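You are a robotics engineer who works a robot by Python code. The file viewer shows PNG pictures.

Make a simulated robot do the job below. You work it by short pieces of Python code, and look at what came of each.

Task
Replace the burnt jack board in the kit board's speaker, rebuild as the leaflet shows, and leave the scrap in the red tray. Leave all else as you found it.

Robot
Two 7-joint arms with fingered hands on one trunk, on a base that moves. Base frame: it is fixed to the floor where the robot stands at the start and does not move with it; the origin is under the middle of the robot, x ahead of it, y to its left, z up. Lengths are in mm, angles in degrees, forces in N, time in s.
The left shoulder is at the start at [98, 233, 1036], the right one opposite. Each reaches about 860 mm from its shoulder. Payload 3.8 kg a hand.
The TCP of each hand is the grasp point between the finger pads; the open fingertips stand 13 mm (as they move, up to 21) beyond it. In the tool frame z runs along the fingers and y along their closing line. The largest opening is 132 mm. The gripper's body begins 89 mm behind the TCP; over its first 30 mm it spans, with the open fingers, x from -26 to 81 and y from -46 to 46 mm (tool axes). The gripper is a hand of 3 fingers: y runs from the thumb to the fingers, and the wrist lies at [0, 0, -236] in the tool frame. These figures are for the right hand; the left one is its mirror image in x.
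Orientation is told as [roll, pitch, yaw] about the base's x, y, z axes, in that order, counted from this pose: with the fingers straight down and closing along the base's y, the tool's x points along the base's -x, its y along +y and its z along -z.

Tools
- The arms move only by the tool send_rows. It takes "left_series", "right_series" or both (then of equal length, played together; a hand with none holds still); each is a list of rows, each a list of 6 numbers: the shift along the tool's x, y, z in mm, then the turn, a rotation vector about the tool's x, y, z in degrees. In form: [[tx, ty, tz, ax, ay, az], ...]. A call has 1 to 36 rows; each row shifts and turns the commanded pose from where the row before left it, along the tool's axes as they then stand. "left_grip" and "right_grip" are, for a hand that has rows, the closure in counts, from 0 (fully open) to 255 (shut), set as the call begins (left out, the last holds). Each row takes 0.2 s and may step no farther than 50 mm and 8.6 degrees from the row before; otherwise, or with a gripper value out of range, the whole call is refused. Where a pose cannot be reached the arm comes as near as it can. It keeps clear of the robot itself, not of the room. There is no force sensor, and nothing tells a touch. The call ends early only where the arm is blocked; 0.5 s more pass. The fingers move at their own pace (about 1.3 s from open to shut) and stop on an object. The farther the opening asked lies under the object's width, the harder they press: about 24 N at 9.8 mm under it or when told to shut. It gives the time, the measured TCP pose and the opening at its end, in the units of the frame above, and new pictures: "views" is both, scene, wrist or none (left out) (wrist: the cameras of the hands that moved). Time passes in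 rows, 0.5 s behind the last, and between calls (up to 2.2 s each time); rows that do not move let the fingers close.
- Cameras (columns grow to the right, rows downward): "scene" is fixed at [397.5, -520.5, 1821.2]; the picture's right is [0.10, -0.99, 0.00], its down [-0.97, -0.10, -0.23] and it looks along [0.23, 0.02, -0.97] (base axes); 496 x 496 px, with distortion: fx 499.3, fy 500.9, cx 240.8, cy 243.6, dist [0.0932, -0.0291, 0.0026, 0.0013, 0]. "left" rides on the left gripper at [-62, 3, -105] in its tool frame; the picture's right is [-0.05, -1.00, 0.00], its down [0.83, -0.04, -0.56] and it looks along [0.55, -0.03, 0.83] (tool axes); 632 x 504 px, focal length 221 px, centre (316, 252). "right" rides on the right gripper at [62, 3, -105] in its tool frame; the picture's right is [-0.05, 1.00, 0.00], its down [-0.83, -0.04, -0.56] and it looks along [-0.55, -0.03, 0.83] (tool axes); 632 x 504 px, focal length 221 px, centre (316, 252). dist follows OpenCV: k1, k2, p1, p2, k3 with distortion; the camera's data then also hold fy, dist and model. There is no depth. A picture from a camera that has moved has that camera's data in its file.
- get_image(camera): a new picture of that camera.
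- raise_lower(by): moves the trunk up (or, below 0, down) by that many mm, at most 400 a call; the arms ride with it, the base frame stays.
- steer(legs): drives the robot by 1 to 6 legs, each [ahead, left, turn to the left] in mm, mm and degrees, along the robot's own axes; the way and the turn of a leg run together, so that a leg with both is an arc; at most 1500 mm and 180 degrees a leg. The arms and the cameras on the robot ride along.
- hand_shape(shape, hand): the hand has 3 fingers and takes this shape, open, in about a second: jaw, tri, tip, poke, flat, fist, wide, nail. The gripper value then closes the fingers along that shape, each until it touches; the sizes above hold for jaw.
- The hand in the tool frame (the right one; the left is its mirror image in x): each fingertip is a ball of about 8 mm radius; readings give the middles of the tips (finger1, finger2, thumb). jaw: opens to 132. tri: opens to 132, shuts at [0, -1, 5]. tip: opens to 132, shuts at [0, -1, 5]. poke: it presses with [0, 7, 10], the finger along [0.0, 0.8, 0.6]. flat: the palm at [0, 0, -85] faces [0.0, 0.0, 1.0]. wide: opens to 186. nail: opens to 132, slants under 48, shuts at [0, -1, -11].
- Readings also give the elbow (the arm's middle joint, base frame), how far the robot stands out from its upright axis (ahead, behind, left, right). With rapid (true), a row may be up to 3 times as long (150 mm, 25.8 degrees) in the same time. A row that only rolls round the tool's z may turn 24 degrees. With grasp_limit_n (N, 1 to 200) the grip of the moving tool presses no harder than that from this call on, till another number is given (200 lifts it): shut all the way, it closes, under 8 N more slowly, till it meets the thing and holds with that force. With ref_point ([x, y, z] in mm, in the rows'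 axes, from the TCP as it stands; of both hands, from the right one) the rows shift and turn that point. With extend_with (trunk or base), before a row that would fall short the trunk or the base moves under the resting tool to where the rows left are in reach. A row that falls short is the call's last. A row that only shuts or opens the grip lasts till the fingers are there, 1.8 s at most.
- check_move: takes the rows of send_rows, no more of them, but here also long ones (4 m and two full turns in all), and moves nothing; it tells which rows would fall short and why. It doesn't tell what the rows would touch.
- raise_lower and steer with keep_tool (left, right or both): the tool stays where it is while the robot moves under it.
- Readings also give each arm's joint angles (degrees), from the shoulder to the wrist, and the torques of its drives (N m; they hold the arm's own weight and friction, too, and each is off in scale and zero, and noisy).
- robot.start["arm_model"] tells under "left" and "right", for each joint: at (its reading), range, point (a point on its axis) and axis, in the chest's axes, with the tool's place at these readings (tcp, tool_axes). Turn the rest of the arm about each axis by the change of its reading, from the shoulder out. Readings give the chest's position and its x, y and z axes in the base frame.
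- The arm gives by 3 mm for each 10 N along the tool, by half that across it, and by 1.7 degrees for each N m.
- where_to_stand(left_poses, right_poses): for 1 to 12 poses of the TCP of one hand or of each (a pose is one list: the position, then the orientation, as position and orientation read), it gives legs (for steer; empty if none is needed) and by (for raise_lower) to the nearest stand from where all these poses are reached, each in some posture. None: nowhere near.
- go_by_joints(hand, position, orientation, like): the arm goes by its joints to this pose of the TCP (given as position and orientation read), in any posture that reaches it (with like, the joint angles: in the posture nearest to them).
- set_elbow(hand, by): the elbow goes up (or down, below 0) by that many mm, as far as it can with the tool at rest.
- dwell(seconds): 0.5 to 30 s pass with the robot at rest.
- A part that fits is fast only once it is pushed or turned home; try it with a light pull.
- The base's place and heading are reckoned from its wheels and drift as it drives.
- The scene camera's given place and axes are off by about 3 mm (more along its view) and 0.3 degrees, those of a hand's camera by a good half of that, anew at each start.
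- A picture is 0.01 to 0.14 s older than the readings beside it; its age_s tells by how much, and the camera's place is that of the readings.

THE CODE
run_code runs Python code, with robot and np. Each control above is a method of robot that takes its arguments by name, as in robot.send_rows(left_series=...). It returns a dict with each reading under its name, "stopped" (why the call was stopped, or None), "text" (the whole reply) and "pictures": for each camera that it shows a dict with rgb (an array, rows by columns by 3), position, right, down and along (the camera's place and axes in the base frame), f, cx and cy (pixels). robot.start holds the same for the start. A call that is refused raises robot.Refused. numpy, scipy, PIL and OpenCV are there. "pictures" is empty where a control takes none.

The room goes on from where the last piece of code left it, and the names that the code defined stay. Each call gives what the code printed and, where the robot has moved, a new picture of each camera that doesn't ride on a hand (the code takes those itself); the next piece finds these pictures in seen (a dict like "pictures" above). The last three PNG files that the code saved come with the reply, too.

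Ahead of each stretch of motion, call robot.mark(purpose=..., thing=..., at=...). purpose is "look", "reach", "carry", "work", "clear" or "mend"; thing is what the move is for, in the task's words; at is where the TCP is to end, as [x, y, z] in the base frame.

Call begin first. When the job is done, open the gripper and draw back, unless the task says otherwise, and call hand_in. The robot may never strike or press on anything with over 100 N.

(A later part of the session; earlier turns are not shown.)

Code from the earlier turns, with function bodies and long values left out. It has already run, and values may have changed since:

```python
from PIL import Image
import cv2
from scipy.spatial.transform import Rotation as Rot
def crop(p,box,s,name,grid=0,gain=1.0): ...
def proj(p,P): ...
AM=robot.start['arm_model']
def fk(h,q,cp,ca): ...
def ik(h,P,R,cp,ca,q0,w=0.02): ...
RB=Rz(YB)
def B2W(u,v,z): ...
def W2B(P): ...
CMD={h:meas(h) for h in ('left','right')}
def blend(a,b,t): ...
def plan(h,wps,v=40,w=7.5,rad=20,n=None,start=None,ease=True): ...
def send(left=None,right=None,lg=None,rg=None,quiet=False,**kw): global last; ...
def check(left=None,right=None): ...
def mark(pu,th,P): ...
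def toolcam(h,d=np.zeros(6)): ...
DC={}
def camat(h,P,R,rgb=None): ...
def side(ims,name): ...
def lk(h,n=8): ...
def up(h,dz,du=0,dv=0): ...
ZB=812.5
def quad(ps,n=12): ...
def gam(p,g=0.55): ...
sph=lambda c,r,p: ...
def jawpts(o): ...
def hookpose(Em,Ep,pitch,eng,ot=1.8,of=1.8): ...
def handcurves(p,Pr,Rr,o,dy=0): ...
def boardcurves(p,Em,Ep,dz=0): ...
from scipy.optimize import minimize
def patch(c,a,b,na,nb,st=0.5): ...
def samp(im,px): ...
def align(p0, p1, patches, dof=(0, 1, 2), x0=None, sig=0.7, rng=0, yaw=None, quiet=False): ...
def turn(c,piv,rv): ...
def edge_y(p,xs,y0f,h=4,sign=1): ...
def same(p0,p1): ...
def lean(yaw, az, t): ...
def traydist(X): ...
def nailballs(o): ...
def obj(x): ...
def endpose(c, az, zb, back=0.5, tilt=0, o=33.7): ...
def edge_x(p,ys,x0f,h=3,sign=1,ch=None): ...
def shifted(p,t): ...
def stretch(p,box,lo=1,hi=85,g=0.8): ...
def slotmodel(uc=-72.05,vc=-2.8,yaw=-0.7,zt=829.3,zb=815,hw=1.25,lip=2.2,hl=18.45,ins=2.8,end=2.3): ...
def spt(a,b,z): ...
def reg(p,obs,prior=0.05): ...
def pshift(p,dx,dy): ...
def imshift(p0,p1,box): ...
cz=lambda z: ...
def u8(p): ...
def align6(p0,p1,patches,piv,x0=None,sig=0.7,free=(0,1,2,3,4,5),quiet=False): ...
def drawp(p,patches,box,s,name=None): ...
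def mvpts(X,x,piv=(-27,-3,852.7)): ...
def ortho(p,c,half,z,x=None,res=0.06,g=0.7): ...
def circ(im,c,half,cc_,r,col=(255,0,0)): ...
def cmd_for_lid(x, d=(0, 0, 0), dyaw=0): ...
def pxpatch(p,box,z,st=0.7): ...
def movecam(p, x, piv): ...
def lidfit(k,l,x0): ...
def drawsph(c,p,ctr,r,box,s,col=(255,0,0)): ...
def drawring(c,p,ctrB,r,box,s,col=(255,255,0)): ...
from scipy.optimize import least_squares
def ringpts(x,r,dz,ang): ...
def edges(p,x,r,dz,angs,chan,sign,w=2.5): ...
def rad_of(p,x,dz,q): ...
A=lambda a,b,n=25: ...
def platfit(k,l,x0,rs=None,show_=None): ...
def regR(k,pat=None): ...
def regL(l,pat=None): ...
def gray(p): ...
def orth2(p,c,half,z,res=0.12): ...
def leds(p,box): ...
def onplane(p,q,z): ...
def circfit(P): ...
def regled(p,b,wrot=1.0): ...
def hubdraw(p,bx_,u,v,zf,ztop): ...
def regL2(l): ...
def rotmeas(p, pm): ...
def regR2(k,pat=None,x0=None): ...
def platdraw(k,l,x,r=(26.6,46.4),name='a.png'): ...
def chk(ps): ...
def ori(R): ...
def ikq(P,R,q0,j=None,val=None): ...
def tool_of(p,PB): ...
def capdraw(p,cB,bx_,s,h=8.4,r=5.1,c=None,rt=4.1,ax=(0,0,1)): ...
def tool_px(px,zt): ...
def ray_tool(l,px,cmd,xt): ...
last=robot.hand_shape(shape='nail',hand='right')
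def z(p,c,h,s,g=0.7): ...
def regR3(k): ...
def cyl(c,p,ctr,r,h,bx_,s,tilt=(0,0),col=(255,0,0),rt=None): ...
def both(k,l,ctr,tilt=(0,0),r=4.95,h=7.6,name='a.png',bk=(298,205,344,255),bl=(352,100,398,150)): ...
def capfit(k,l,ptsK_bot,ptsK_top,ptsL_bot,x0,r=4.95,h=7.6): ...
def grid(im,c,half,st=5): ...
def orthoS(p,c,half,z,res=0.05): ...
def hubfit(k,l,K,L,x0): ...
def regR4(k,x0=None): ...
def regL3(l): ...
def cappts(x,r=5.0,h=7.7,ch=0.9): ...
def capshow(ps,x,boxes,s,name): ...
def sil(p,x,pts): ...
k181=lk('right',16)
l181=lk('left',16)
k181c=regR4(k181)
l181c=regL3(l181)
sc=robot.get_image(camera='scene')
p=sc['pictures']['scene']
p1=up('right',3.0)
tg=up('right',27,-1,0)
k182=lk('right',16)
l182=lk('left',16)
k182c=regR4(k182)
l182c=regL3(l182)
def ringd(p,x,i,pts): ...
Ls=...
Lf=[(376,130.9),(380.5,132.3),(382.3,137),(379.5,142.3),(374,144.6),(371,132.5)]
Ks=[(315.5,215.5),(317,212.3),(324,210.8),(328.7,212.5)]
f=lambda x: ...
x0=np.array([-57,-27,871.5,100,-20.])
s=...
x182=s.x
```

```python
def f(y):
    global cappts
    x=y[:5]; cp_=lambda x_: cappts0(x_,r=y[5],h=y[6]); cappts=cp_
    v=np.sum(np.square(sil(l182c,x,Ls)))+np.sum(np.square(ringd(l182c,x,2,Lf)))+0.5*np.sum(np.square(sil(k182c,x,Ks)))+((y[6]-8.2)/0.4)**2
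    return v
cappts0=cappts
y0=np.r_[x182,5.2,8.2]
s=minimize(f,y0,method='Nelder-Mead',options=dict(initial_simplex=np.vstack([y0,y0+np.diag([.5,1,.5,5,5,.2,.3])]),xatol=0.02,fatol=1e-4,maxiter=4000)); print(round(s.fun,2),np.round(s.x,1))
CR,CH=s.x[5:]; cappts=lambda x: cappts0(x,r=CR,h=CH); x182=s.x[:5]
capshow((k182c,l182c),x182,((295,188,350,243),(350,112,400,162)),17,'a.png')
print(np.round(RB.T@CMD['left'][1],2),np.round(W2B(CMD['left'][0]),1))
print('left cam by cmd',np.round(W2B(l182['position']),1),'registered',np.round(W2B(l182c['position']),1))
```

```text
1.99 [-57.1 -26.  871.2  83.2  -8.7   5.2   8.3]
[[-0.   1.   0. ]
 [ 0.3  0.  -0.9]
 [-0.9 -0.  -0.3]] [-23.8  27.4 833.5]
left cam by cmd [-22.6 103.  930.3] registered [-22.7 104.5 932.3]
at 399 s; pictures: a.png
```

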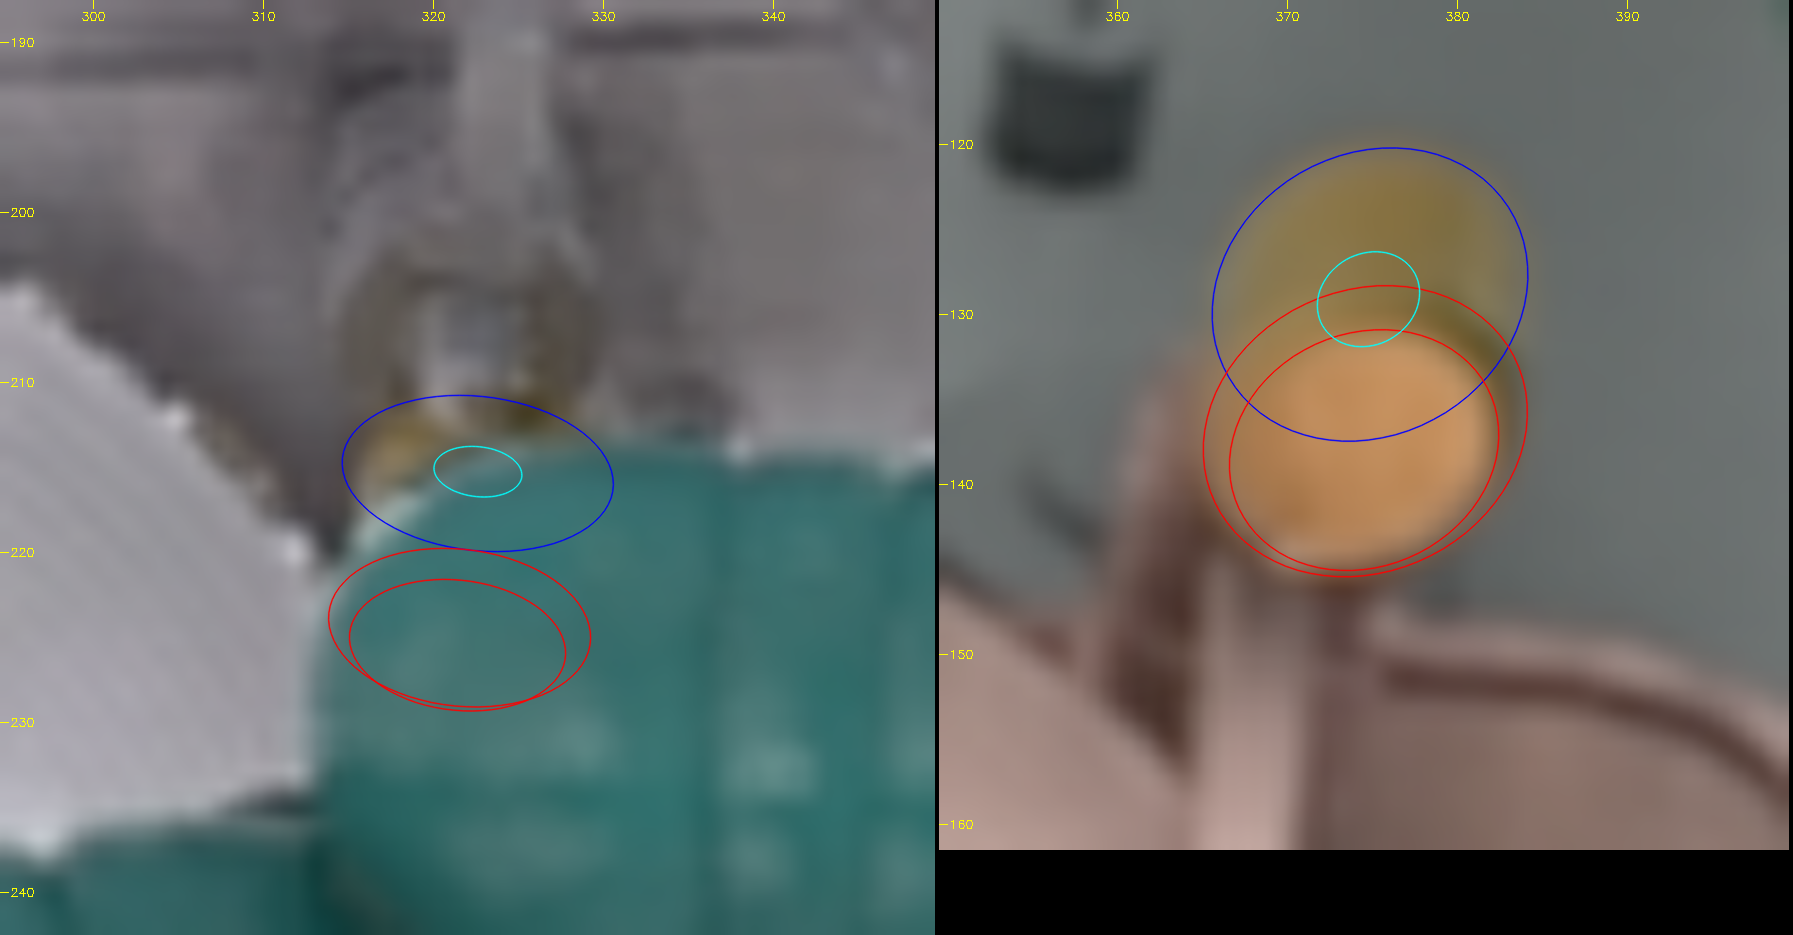

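```python
Image.fromarray(cv2.resize(u8(gam(l182,0.7)),None,fx=2,fy=2,interpolation=cv2.INTER_CUBIC)).save('a.png')
Image.fromarray(cv2.resize(u8(gam(k182,0.7)),None,fx=2,fy=2,interpolation=cv2.INTER_CUBIC)).save('b.png')
c=B2W(*x182[:3])
pk=proj(k182c,c[None])[0]; pl=proj(l182c,c[None])[0]
print(pk,pl)
bk=(int(pk[0])-40,int(pk[1])-40,int(pk[0])+40,int(pk[1])+40); bl=(int(pl[0])-40,int(pl[1])-40,int(pl[0])+40,int(pl[1])+40)
side([crop(gam(k182c,0.7),bk,10,None,grid=10),crop(gam(l182c,0.7),bl,10,None,grid=10)],'c.png')
```

```text
[322.  220.4] [374.6 133.6]
at 399 s; pictures: a.png, b.png, c.png
```

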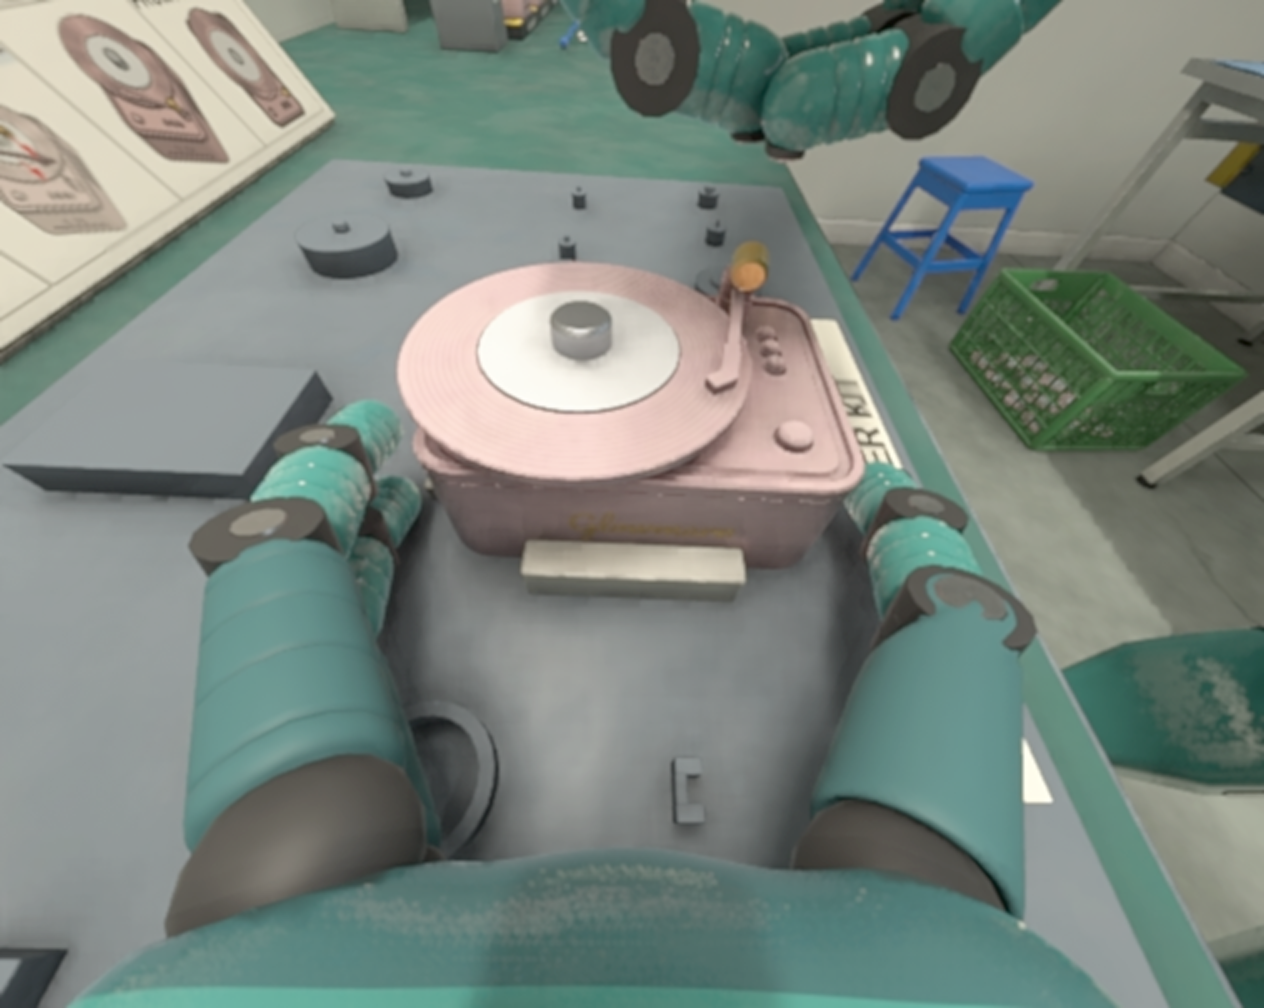

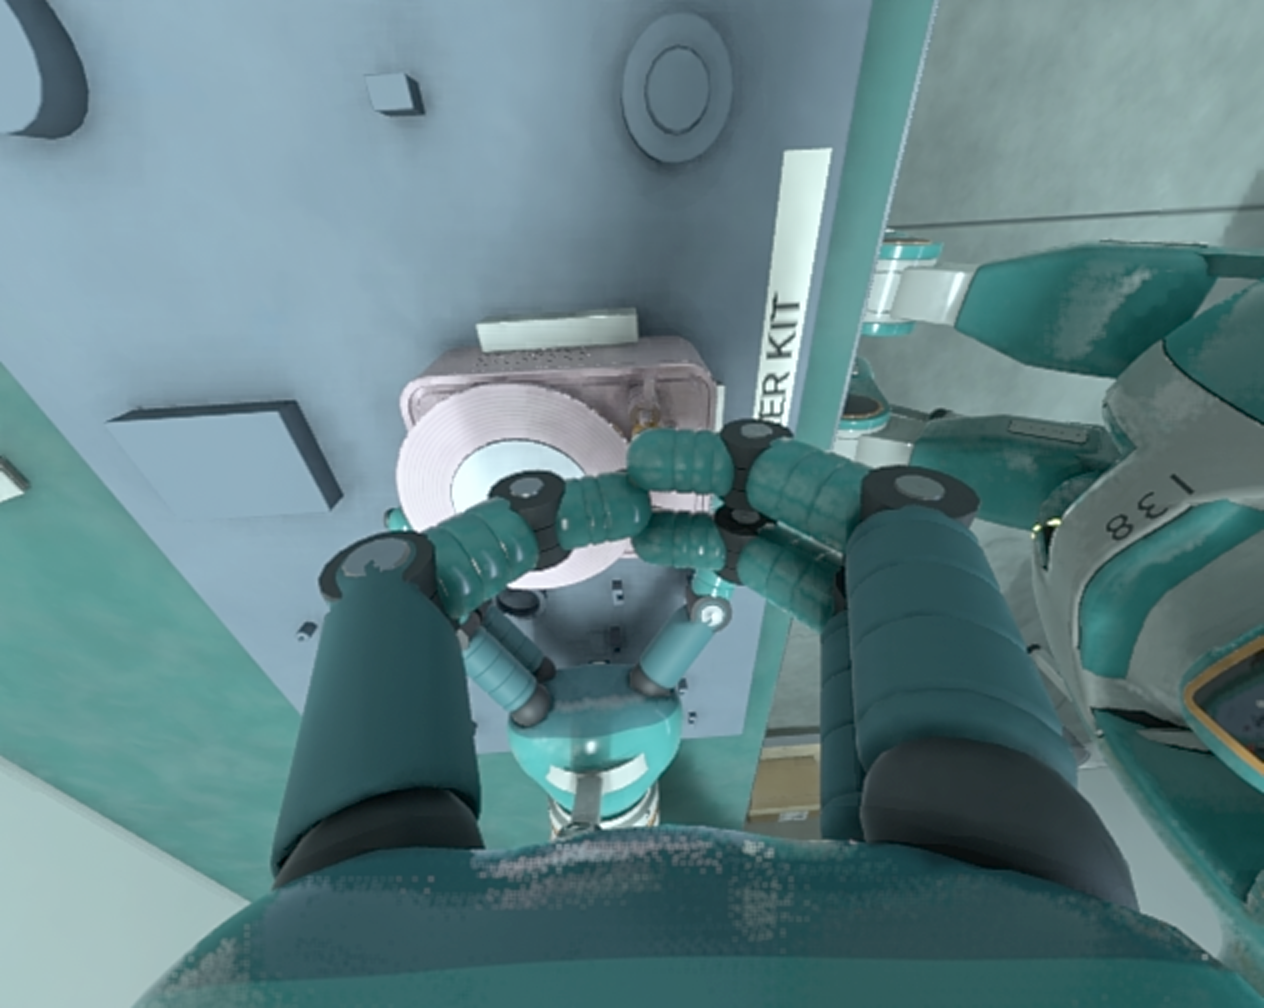

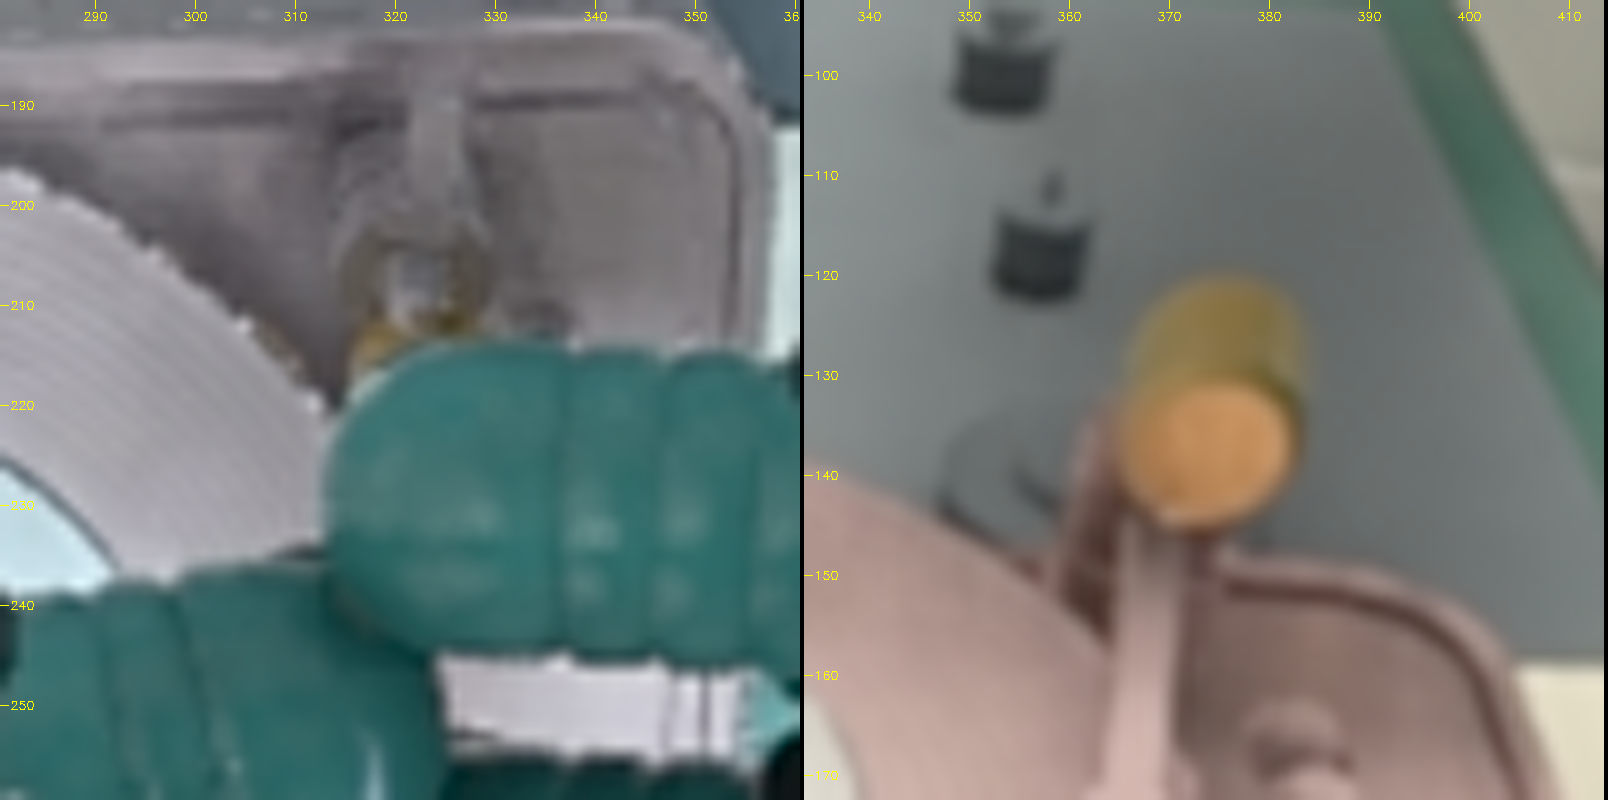

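```python
cp=np.array(last['chest position']); ca=last['chest axes']
qL=np.array(last['left_joint angles']); qR=np.array(last['right_joint angles'])
print(AM['left']['range'])
phi=np.arctan2(12,24.2); pT=np.array([np.sin(phi),np.cos(phi),0]); nT=np.array([np.cos(phi),-np.sin(phi),0])
PC=np.array([6.1,-0.35,4.3])
def Rpinch(azb,theta):
    # azb: azimuth (board frame) toward which theta>0 tilts the fingers; idle finger at theta+90
    a=np.radians(azb); t=np.radians(theta)
    hb=np.array([np.cos(a),np.sin(a),0]); dn=np.array([0,0,-1.])
    z=np.cos(t)*dn+np.sin(t)*hb; idle=-np.sin(t)*dn+np.cos(t)*hb
    n=-idle; p=np.cross(z,n)
    return RB@np.c_[n,p,z]@np.c_[nT,pT,[0,0,1]].T
def pinchpose(c,R): return (B2W(*c)-R@PC,R)
for th in (75,80,85,90):
    P,R=pinchpose(x182[:3],Rpinch(263.2,th))
    q,e=ik('left',P,R,cp,ca,qL); pts=fk('left',q,cp,ca)[2]
    print('pick',th,q.round(),round(e,2),'elbow',W2B(pts[3]).round(),'wrist',W2B(pts[5]).round())
    if th==85: qpick=q
for azb in (263,243,223,203,180,135,90):
    q=qpick.copy()
    for t in np.linspace(0,1,12):
        P,R=pinchpose((-56.9,-33.3,890),Rpinch(263.2+(azb-263.2)*t,85-99*t))
        q,e=ik('left',P,R,cp,ca,q)
    pts=fk('left',q,cp,ca)[2]
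    print('place',azb,q.round(),round(e,2),'elbow',W2B(pts[3]).round(),'wrist',W2B(pts[5]).round())
def Rside(az,pitch):
    a=np.radians(az); t=np.radians(pitch)
    z=np.array([np.cos(a)*np.cos(t),np.sin(a)*np.cos(t),-np.sin(t)]); x=np.array([np.cos(a)*np.sin(t),np.sin(a)*np.sin(t),np.cos(t)])
    return RB@np.c_[x,np.cross(z,x),z]
for az in (90,75):
  for pit in (15,25):
    P,R=B2W(-24,-50,835),Rside(az,pit)
    for q0 in (qR,qL*np.array([1,1,1,1,1,1,1]),qL*np.array([1,1,-1,1,-1,1,-1])):
        q,e=ik('right',P,R,cp,ca,q0); pts=fk('right',q,cp,ca)[2]
        print('right',az,pit,q.round(),round(e,2),'elbow',W2B(pts[3]).round(),'wrist',W2B(pts[5]).round())
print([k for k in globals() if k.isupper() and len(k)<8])
```

```text
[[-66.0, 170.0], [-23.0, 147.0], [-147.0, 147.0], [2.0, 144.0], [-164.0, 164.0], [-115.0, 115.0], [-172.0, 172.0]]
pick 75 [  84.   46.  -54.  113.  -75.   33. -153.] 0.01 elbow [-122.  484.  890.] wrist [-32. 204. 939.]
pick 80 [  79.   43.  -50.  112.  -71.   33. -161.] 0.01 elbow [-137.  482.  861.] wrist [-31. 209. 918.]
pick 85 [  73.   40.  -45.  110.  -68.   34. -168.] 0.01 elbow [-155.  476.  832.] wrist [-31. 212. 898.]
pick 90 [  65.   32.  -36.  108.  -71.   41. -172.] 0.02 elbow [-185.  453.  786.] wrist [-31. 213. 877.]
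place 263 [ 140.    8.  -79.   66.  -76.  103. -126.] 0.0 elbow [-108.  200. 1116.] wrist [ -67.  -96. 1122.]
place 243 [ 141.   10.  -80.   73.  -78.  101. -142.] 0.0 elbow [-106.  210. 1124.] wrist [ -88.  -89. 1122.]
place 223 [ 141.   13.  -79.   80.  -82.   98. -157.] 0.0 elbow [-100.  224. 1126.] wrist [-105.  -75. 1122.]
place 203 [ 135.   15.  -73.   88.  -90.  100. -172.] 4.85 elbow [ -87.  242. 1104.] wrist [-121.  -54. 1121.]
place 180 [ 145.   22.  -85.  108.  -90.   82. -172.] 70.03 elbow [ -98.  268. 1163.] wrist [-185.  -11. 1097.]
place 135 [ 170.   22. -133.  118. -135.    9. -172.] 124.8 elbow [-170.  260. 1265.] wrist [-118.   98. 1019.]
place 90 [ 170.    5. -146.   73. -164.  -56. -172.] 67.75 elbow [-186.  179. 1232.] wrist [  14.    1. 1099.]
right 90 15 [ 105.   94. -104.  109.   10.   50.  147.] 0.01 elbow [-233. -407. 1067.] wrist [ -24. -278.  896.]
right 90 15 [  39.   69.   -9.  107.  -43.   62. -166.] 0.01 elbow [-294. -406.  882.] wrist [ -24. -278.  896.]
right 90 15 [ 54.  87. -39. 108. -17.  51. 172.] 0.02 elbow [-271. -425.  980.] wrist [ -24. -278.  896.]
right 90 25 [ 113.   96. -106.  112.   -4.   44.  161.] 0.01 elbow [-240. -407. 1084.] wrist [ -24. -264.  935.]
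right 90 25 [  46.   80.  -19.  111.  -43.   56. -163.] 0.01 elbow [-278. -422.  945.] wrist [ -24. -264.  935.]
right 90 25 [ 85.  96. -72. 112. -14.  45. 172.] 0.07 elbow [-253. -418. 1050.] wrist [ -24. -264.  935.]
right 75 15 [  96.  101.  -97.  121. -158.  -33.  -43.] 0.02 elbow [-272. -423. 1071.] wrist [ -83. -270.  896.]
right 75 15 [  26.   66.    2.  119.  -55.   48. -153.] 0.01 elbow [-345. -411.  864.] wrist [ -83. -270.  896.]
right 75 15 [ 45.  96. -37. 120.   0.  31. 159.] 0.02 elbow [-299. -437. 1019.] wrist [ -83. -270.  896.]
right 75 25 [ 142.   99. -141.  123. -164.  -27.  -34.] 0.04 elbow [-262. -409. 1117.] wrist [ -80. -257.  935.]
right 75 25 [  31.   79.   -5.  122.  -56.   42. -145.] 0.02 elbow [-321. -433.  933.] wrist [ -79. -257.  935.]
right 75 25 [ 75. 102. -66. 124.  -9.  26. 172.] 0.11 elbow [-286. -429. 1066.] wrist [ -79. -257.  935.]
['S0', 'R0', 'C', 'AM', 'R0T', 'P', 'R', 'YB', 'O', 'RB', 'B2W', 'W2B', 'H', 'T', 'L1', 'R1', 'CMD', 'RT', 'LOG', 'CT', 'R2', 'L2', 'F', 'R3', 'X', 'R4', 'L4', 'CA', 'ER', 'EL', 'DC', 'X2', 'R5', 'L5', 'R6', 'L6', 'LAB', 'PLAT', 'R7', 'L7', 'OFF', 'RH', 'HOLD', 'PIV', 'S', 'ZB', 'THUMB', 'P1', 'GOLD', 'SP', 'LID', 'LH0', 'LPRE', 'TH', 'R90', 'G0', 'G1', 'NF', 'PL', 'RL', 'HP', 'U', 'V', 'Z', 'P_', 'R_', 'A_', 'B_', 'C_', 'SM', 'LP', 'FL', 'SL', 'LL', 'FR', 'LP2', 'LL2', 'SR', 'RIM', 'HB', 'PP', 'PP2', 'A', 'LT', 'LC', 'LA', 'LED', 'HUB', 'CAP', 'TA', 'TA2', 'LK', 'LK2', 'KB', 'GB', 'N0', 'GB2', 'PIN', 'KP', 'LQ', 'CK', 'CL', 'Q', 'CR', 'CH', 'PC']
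at 399 s; pictures: none, as the robot has not moved
```

```python
sc=robot.get_image(camera='scene')['pictures']['scene']
Image.fromarray(cv2.resize(sc['rgb'],None,fx=2.4,fy=2.4,interpolation=cv2.INTER_CUBIC)).save('a.png')
```

```text
at 399 s; pictures: a.png
```

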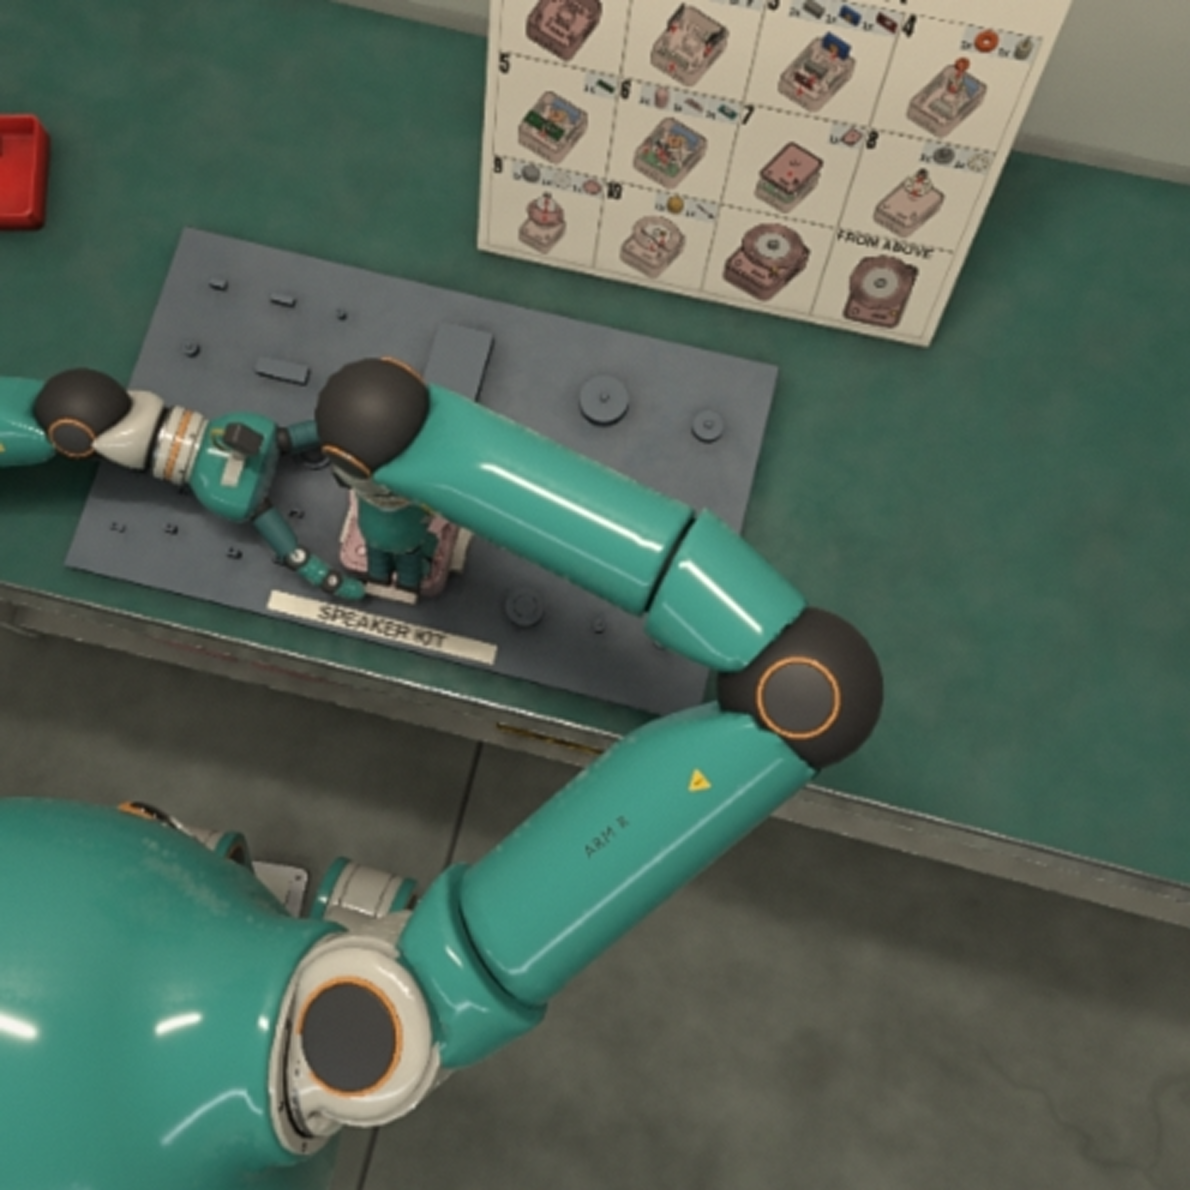

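```python
def ike(h,P,R,q0,ez):
    lo,hi=np.array(AM[h]['range']).T
    def f(q):
        p,r,pts=fk(h,q,cp,ca)
        return np.r_[p-P,Rot.from_matrix(r@R.T).as_rotvec()*300,0.3*(pts[3][2]-ez),0.002*(q-q0)]
    s=least_squares(f,np.clip(q0,lo+1,hi-1),bounds=(lo,hi))
    return s.x,np.linalg.norm(s.fun[:6]),fk(h,s.x,cp,ca)[2]
for th in (80,85,90):
    P,R=pinchpose(x182[:3],Rpinch(263.2,th)); q=qL.copy()
    for ez in (880,910,950,1000,1050):
        q,e,pts=ike('left',P,R,q,ez)
        print(th,ez,q.round(),round(e,2),'elbow',W2B(pts[3]).round())
q=qL.copy()
for ez in (910,950,1000,1050):
    q,e,pts=ike('left',*CMD['left'],q,ez); print('now',ez,q.round(),round(e,2),W2B(pts[3]).round())
print(ZB, DC)
```

```text
80 880 [  82.   46.  -54.  112.  -66.   29. -164.] 0.0 elbow [-130.  488.  880.]
80 910 [  88.   49.  -62.  112.  -56.   23. -171.] 0.0 elbow [-119.  494.  910.]
80 950 [  92.   51.  -66.  113.  -53.   19. -172.] 5.4 elbow [-112.  496.  930.]
80 1000 [  96.   52.  -71.  114.  -50.   16. -172.] 12.65 elbow [-106.  497.  951.]
80 1050 [ 100.   53.  -75.  116.  -48.   13. -172.] 19.71 elbow [-102.  496.  971.]
85 880 [  79.   45.  -54.  111.  -60.   26. -172.] 4.1 elbow [-138.  489.  866.]
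85 910 [  82.   47.  -57.  112.  -58.   24. -172.] 8.52 elbow [-132.  493.  881.]
85 950 [  85.   48.  -61.  113.  -56.   20. -172.] 14.33 elbow [-124.  496.  899.]
85 1000 [  90.   50.  -65.  115.  -53.   16. -172.] 21.46 elbow [-117.  498.  921.]
85 1050 [  94.   52.  -70.  116.  -51.   13. -172.] 28.44 elbow [-110.  499.  942.]
90 880 [  73.   41.  -48.  111.  -63.   29. -172.] 13.76 elbow [-155.  482.  835.]
90 910 [  76.   43.  -51.  112.  -61.   25. -172.] 18.09 elbow [-147.  487.  850.]
90 950 [  79.   46.  -55.  113.  -59.   22. -172.] 23.8 elbow [-138.  493.  869.]
90 1000 [  84.   48.  -60.  115.  -56.   17. -172.] 30.84 elbow [-129.  497.  891.]
90 1050 [  88.   50.  -65.  116.  -54.   13. -172.] 37.76 elbow [-121.  500.  913.]
now 910 [  84.   54.  -58.  113.  -74.   28. -128.] 0.0 [-138.  526.  910.]
now 950 [  92.   58.  -70.  113.  -62.   20. -136.] 0.0 [-126.  528.  950.]
now 1000 [ 104.   60.  -86.  113.  -32.   12. -162.] 0.0 [-112.  522. 1000.]
now 1050 [ 109.   60.  -91.  114.  -19.   11. -172.] 5.08 [-108.  517. 1021.]
812.5 {'right': array([ 0.4, -2.2, -2.4, -0.1, -0. , -0.2]), 'left': array([-2. , -0.5,  0.3, -0.1, -0. , -0.1])}
at 399 s; pictures: none, as the robot has not moved
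```

```python
def showpts(c,o):
    P,R=c
    for k,v in jawpts(o).items(): print('  ',k,W2B(P+R@v).round(1))
TH0=79
pick=pinchpose(x182[:3],Rpinch(263.2,TH0)); print('pick'); showpts(pick,10)
place=pinchpose((-56.9,-33.3,873),Rpinch(226,TH0-98.7)); print('place'); showpts(place,7)
print('cam',W2B(camat('left',*place)['position']), 'pickcam', W2B(camat('left',*pick)['position']))
for px in [(340,183),(350,187),(355,195),(356,205)]: print('shell corner',px,W2B(onplane(k182c,px,853)).round(1))
for px in [(325,183)]: print('cw',W2B(onplane(k182c,px,865.3)).round(1))
def RsideB(az,pitch):
    a=np.radians(az); t=np.radians(pitch)
    z=np.array([np.cos(a)*np.cos(t),np.sin(a)*np.cos(t),-np.sin(t)]); y=np.array([np.cos(a)*np.sin(t),np.sin(a)*np.sin(t),np.cos(t)])
    return RB@np.c_[np.cross(y,z),y,z]
for az,pit in ((82,5),(82,15),(78,10)):
    R=RsideB(az,pit); camB=np.array([-72,-140,902.]); P=B2W(*camB)-R@toolcam('right',DC['right'])['position']
    q=qR.copy()
    for t in np.linspace(0,1,15):
        c=blend(CMD['right'],(P,R),t); q,e=ik('right',c[0],c[1],cp,ca,q)
    pts=fk('right',q,cp,ca)[2]
    print(az,pit,'TCP',W2B(P).round(),q.round(),round(e,2),'elbow',W2B(pts[3]).round(),'wrist',W2B(pts[5]).round(),'px',proj(camat('right',P,R),[B2W(-57,-33,872),B2W(-57,-26,890)]).round())
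```

```text
pick
   T [-71.8 -23.7 870.7]
   F2 [-53.7 -31.1 892.9]
   F1 [-42.7 -28.3 871.7]
   Tk [-78.9  -2.8 869.8]
   F2k [-39.9 -16.7 902. ]
   F1k [-28.8 -13.8 880.9]
   Tn [-74.7 -33.9 867.8]
   F2n [-54.3 -41.2 891.2]
   F1n [-43.2 -38.3 870.1]
place
   T [-66.8 -24.  873.4]
   F2 [-69.  -49.5 865.4]
   F1 [-47.3 -42.4 872.6]
   Tk [-75.2 -18.6 893.1]
   F2k [-68.2 -66.4 879.5]
   F1k [-46.4 -59.2 886.8]
   Tn [-64.9 -19.9 863.5]
   F2n [-66.4 -47.6 855.7]
   F1n [-44.7 -40.4 863. ]
cam [-144.9  -83.2  954. ] pickcam [-74.3  71.4 954.9]
Traceback (most recent call last):
  File "code275", line 8, in <module>
    for px in [(340,183),(350,187),(355,195),(356,205)]: print('shell corner',px,W2B(onplane(k182c,px,853)).round(1))
                                                                                 ~~~^^^^^^^^^^^^^^^^^^^^^^^
  File "code6", line 6, in W2B
    def W2B(P): return RB.T@(np.array(P)-O)
                       ~~~~^^~~~~~~~~~~~~~~
ValueError: matmul: Input operand 1 has a mismatch in its core dimension 0, with gufunc signature (n?,k),(k,m?)->(n?,m?) (size 1 is different from 3)
at 399 s; pictures: none, as the robot has not moved
```

```python
def opl(p,px,z): return W2B(np.array(onplane(p,px,z)).reshape(3))
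for px in [(340,183),(350,187),(355,195),(356,205)]: print('shell corner',px,opl(k182c,px,853).round(1))
for px in [(325,183)]: print('cw',opl(k182c,px,865.3).round(1))
def RsideB(az,pitch):
    a=np.radians(az); t=np.radians(pitch)
    z=np.array([np.cos(a)*np.cos(t),np.sin(a)*np.cos(t),-np.sin(t)]); y=np.array([np.cos(a)*np.sin(t),np.sin(a)*np.sin(t),np.cos(t)])
    return RB@np.c_[np.cross(y,z),y,z]
for az,pit in ((82,5),(82,15),(78,10)):
    R=RsideB(az,pit); camB=np.array([-72,-140,902.]); P=B2W(*camB)-R@toolcam('right',DC['right'])['position']
    q=qR.copy()
    for t in np.linspace(0,1,15):
        c=blend(CMD['right'],(P,R),t); q,e=ik('right',c[0],c[1],cp,ca,q)
    pts=fk('right',q,cp,ca)[2]
    print(az,pit,'TCP',W2B(P).round(),q.round(),round(e,2),'elbow',W2B(pts[3]).round(),'wrist',W2B(pts[5]).round(),'px',proj(camat('right',P,R),[B2W(-57,-33,872),B2W(-57,-26,890)]).round())
print(last['text'])
```

```text
shell corner (340, 183) [-793.8  186.9  853. ]
shell corner (350, 187) [-801.2  189.1  853. ]
shell corner (355, 195) [-805.8  194.5  853. ]
shell corner (356, 205) [-808.1  202.   853. ]
cw [-782.1  184.   865.3]
82 5 TCP [  5. -43. 892.] [ 86.  96. -79. 111.  19.  47.  57.] 0.0 elbow [-253. -418. 1050.] wrist [ -28. -276.  912.] px [[266. 108.]
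 [311. 102.]]
82 15 TCP [  4. -46. 873.] [ 91.  97. -81. 113.   6.  42.  69.] 0.0 elbow [-256. -418. 1062.] wrist [ -28. -272.  935.] px [[313. 105.]
 [358.  99.]]
78 10 TCP [ 11. -50. 883.] [ 88.  98. -80. 114.  16.  41.  60.] 0.0 elbow [-262. -421. 1060.] wrist [ -37. -277.  924.] px [[287.  84.]
 [334.  77.]]
time_s: 398.8
left_position: [668.2, -310.6, 835.0]
left_orientation: [-0.1, -70.1, -98.2]
left_opening: 125.6
left_shape: jaw
left_fingertips: [[-11.9, 71.4, 6.3], [12.6, 71.1, 4.8], [-0.5, -71.6, 3.7]]
left_joint angles: [82.9, 54.4, -57.3, 113.1, -74.0, 29.1, -128.3]
left_joint torques: [13.72, 4.82, 7.37, 1.88, 0.29, -0.73, 0.04]
left_elbow: [626.5, 199.7, 907.8]
right_position: [632.5, -361.9, 896.7]
right_orientation: [2.6, -0.8, 81.7]
right_opening: 0.0
right_shape: nail
right_fingertips: [[11.9, 4.1, -11.1], [-11.6, 4.0, -12.5], [-0.5, -5.6, -13.1]]
right_joint angles: [132.0, 72.7, -81.9, 119.7, -68.3, 87.6, 76.0]
right_joint torques: [12.19, 2.24, 5.77, -1.58, 0.1, 0.06, -0.02]
right_elbow: [504.6, -629.2, 1136.2]
right joints allow a turn about the tool's z of: [100.0, -250.0]
trunk travel left (down, up): [-325.0, 157.0]
robot x, y, heading: [225.9, -162.4, -7.8]
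stands out: [536.0, 284.0, 477.0, 496.0]
chest position: [279.2, -168.7, 1024.1]
chest axes: [[0.8496, -0.1117, -0.5155], [0.1304, 0.9915, 0.0], [0.5111, -0.0672, 0.8569]]
at 399 s; pictures: none, as the robot has not moved
```

```python
for px in [(340,183),(350,187),(355,195),(356,205)]: print('shell corner',px,onplane(k182c,px,853).round(1))
print('cw',onplane(k182c,(325,183),865.3))
Rs=RsideB(82,10); RSIDE=(B2W(-72,-140,901)-Rs@toolcam('right',DC['right'])['position'],Rs)
mid=blend(CMD['right'],RSIDE,0.55); 
rp=plan('right',[(B2W(-22,-58,918),mid[1]),RSIDE],v=30,w=7.5,rad=25)
Rp=Rpinch(263.2,TH0)
zh=CMD['left'][1][:,2]
lp=plan('left',[(CMD['left'][0]-zh*28+[0,0,4],CMD['left'][1]),(B2W(-48,42,903),Rp)],v=20,w=4,rad=20,n=len(rp))
def clear(X,r):
    b=W2B(X); d=[]
    def cyl(c,R,zt):
        dr=np.hypot(b[0]-c[0],b[1]-c[1])-R; dz=b[2]-zt
        return np.hypot(max(dr,0),max(dz,0))+min(max(dr,dz),0)
    d.append(cyl((-11.6,0.4),46.5,861)); d.append(cyl((-11.6,0.4),7.5,870)); d.append(np.linalg.norm(b-x182[:3])-6.7)
    q=np.array([abs(b[0]+24)-52,abs(b[1]+2)-48,b[2]-853]); d.append(np.linalg.norm(np.maximum(q,0))+min(q.max(),0))
    d.append(b[2]-825)
    return min(d)-r
NS=[((0,-5.6,-13),12),((0,-27,-17),11),((0,-48,-48),13),((12,4,-12),12),((-12,4,-12),12),((12,27,-14),11),((-12,27,-14),11),((12,52,-45),13),((-12,52,-45),13),((0,0,-110),48),((62,3,-110),22)]
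print('right clearance',[round(min(clear(P+R@np.array(v,float),r) for v,r in NS)) for P,R in rp])
LS=[((0,-71.6,3.7),11),((0,-72,-18),11),((0,-62,-52),13),((12,71,5),11),((-12,71,5),11),((12,71,-17),11),((-12,71,-17),11),((12,62,-52),13),((0,0,-110),48)]
print('left clearance',[round(min(clear(P+R@np.array(v,float),r) for v,r in LS)) for P,R in lp])
check(left=lp,right=rp)
```

```text
shell corner (340, 183) [[-71.3 -44.4 853. ]]
shell corner (350, 187) [[-78.3 -41.2 853. ]]
shell corner (355, 195) [[-82.1 -35.2 853. ]]
shell corner (356, 205) [[-83.3 -27.5 853. ]]
cw [[-60.1 -49.  865.3]]
right clearance [21, 24, 28, 33, 37, 41, 43, 43, 42, 41, 38, 34, 29, 23, 18, 11, 7, 5]
left clearance [-13, -8, 0, 6, 4, 3, 4, 7, 10, 12, 16, 21, 24, 25, 27, 28, 29, 29]
18 every row is in reach
left fingertips at the last pose, as now bent (base frame): [[699.0, -322.0, 945.0], [711.0, -319.0, 924.0], [584.0, -274.0, 872.0]]
right fingertips at the last pose, as now bent (base frame): [[672.0, -392.0, 888.0], [695.0, -400.0, 888.0], [683.0, -399.0, 879.0]]
at 399 s; pictures: scene
```

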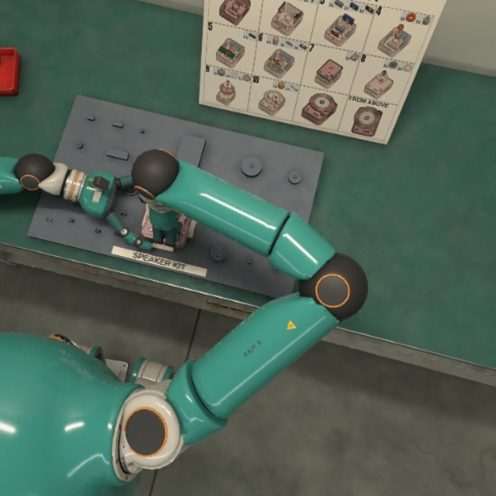

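```python
def clear(X,r,floor=813):
    b=W2B(X); d=[]
    def cyl(c,R,zt):
        dr=np.hypot(b[0]-c[0],b[1]-c[1])-R; dz=b[2]-zt
        return np.hypot(max(dr,0),max(dz,0))+min(max(dr,dz),0)
    d.append(cyl((-11.6,0.4),46.5,861)); d.append(cyl((-11.6,0.4),7.5,870)); d.append(np.linalg.norm(b-x182[:3])-6.7)
    q=np.array([abs(b[0]+25)-58,abs(b[1])-46,b[2]-853]); d.append(np.linalg.norm(np.maximum(q,0))+min(q.max(),0))
    d.append(b[2]-floor)
    return min(d)-r
RSIDE=(RSIDE[0]+[0,0,3],RSIDE[1])
rp=plan('right',[(B2W(-22,-58,918),mid[1]),RSIDE],v=30,w=7.5,rad=25)
c0=CMD['left']
lp=plan('left',[(c0[0]-zh*38+[0,0,4],c0[1]),(B2W(-30,62,885),blend(c0,(c0[0],Rp),0.45)[1]),(B2W(-50,40,902),Rp)],v=20,w=4,rad=16,n=len(rp))
LS=[((0,-71.6,3.7),8.6),((0,-70,13),3),((0,-72,-18),10),((0,-62,-52),13),((12,71,5),8),((-12,71,5),8),((12,70,14),3),((-12,70,14),3),((12,71,-17),10),((-12,71,-17),10),((12,62,-52),13),((0,0,-110),48)]
print('left clearance',[round(min(clear(P+R@np.array(v,float),r) for v,r in LS)) for P,R in [c0]+lp])
mark('mend','gold cap',lp[-1][0])
r=send(left=lp,right=rp)
print(last['left_joint angles'],last['left_elbow'],last['right_joint angles'],last['right_elbow'])
l190=lk('left'); k190=lk('right')
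side([u8(gam(l190,0.75)),u8(gam(k190,0.75))],'a.png')
```

```text
left clearance [0, 2, 4, 4, 9, 10, 9, 12, 17, 19, 20, 22, 23, 23, 24, 25, 25, 26, 27]
left B [-50.6  39.6 903.9] err [-0.6 -0.4  1.9] [-0.1  0.3 -0.3] open 125.6 q [74.6, 51.3, -40.4, 115.0, -63.1, 40.2, -163.9] elbow [-158.2  523.9  873.7]
right B [  3.9 -43.3 883.8] err [-0.6  0.8 -0.8] [-0.1  0.  -0. ] open 0.0 q [89.8, 96.7, -80.5, 112.1, 12.5, 43.5, 62.5] elbow [-253.7 -421.9 1055.8]
[74.6, 51.3, -40.4, 115.0, -63.1, 40.2, -163.9] [605.7, 199.0, 873.7] [89.8, 96.7, -80.5, 112.1, 12.5, 43.5, 62.5] [377.0, -723.7, 1055.8]
left settled B [-51.3  41.1 901.5] minus cmd [-1.3  1.1 -0.5] [-0.09, 0.25, -0.26]
right settled B [  6.  -44.3 884. ] minus cmd [ 1.5 -0.2 -0.6] [-0.22, -0.0, -0.18]
at 403 s; pictures: scene, a.png
```

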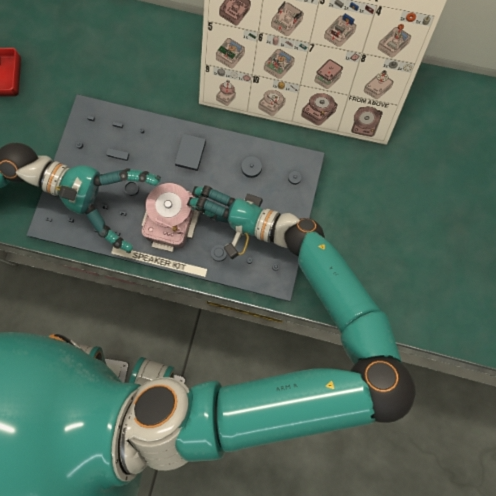

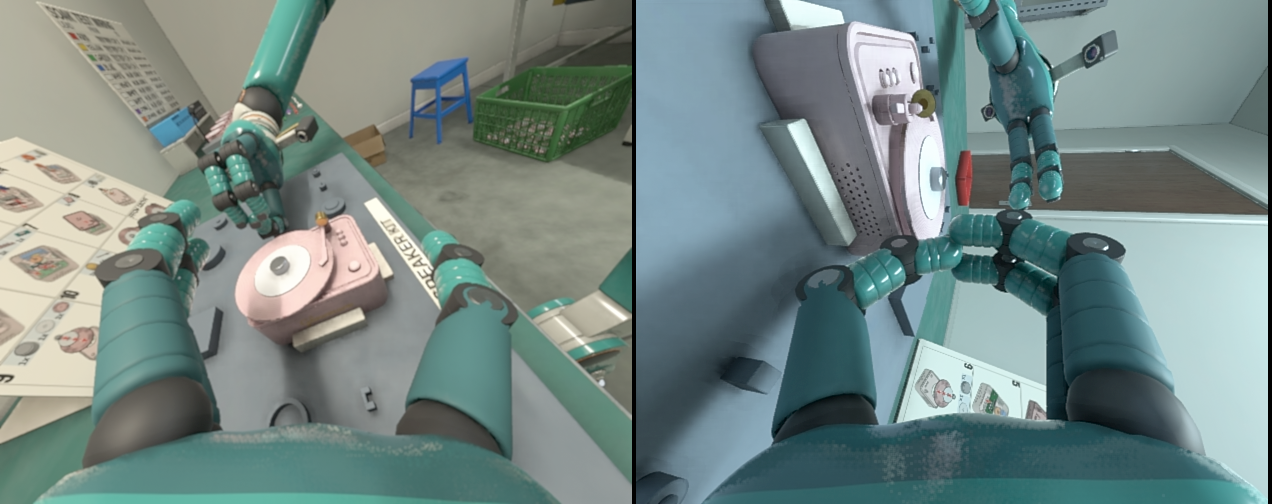

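```python
c=B2W(*x182[:3])
def box(p,X,h): q=proj(p,[X])[0]; return (int(q[0])-h,int(q[1])-h,int(q[0])+h,int(q[1])+h)
capshow([k190,l190],x182,[box(k190,c,32),box(l190,c,32)],12,'a.png')
side([crop(gam(k190,0.7),box(k190,c,32),12,None,grid=10),crop(gam(l190,0.7),box(l190,c,32),12,None,grid=10)],'b.png')
s=seen['scene']
for px in [(0,242),(100,259),(200,281),(490,368)]:
    print(px,onplane(s,px,803).round())
for px in [(28,237),(292,299)]: print('board',px,onplane(s,px,812.5).round())
print(last['left_joint torques'])
```

```text
(0, 242) [[-150.  330.  803.]]
(100, 259) [[-135.  115.  803.]]
(200, 281) [[-129.  -98.  803.]]
(490, 368) [[-159. -700.  803.]]
board (28, 237) [[-127.  272.  812.]]
board (292, 299) [[-121. -290.  812.]]
[12.63, 5.09, 6.83, 1.61, 0.52, -0.58, 0.04]
at 403 s; pictures: a.png, b.png
```

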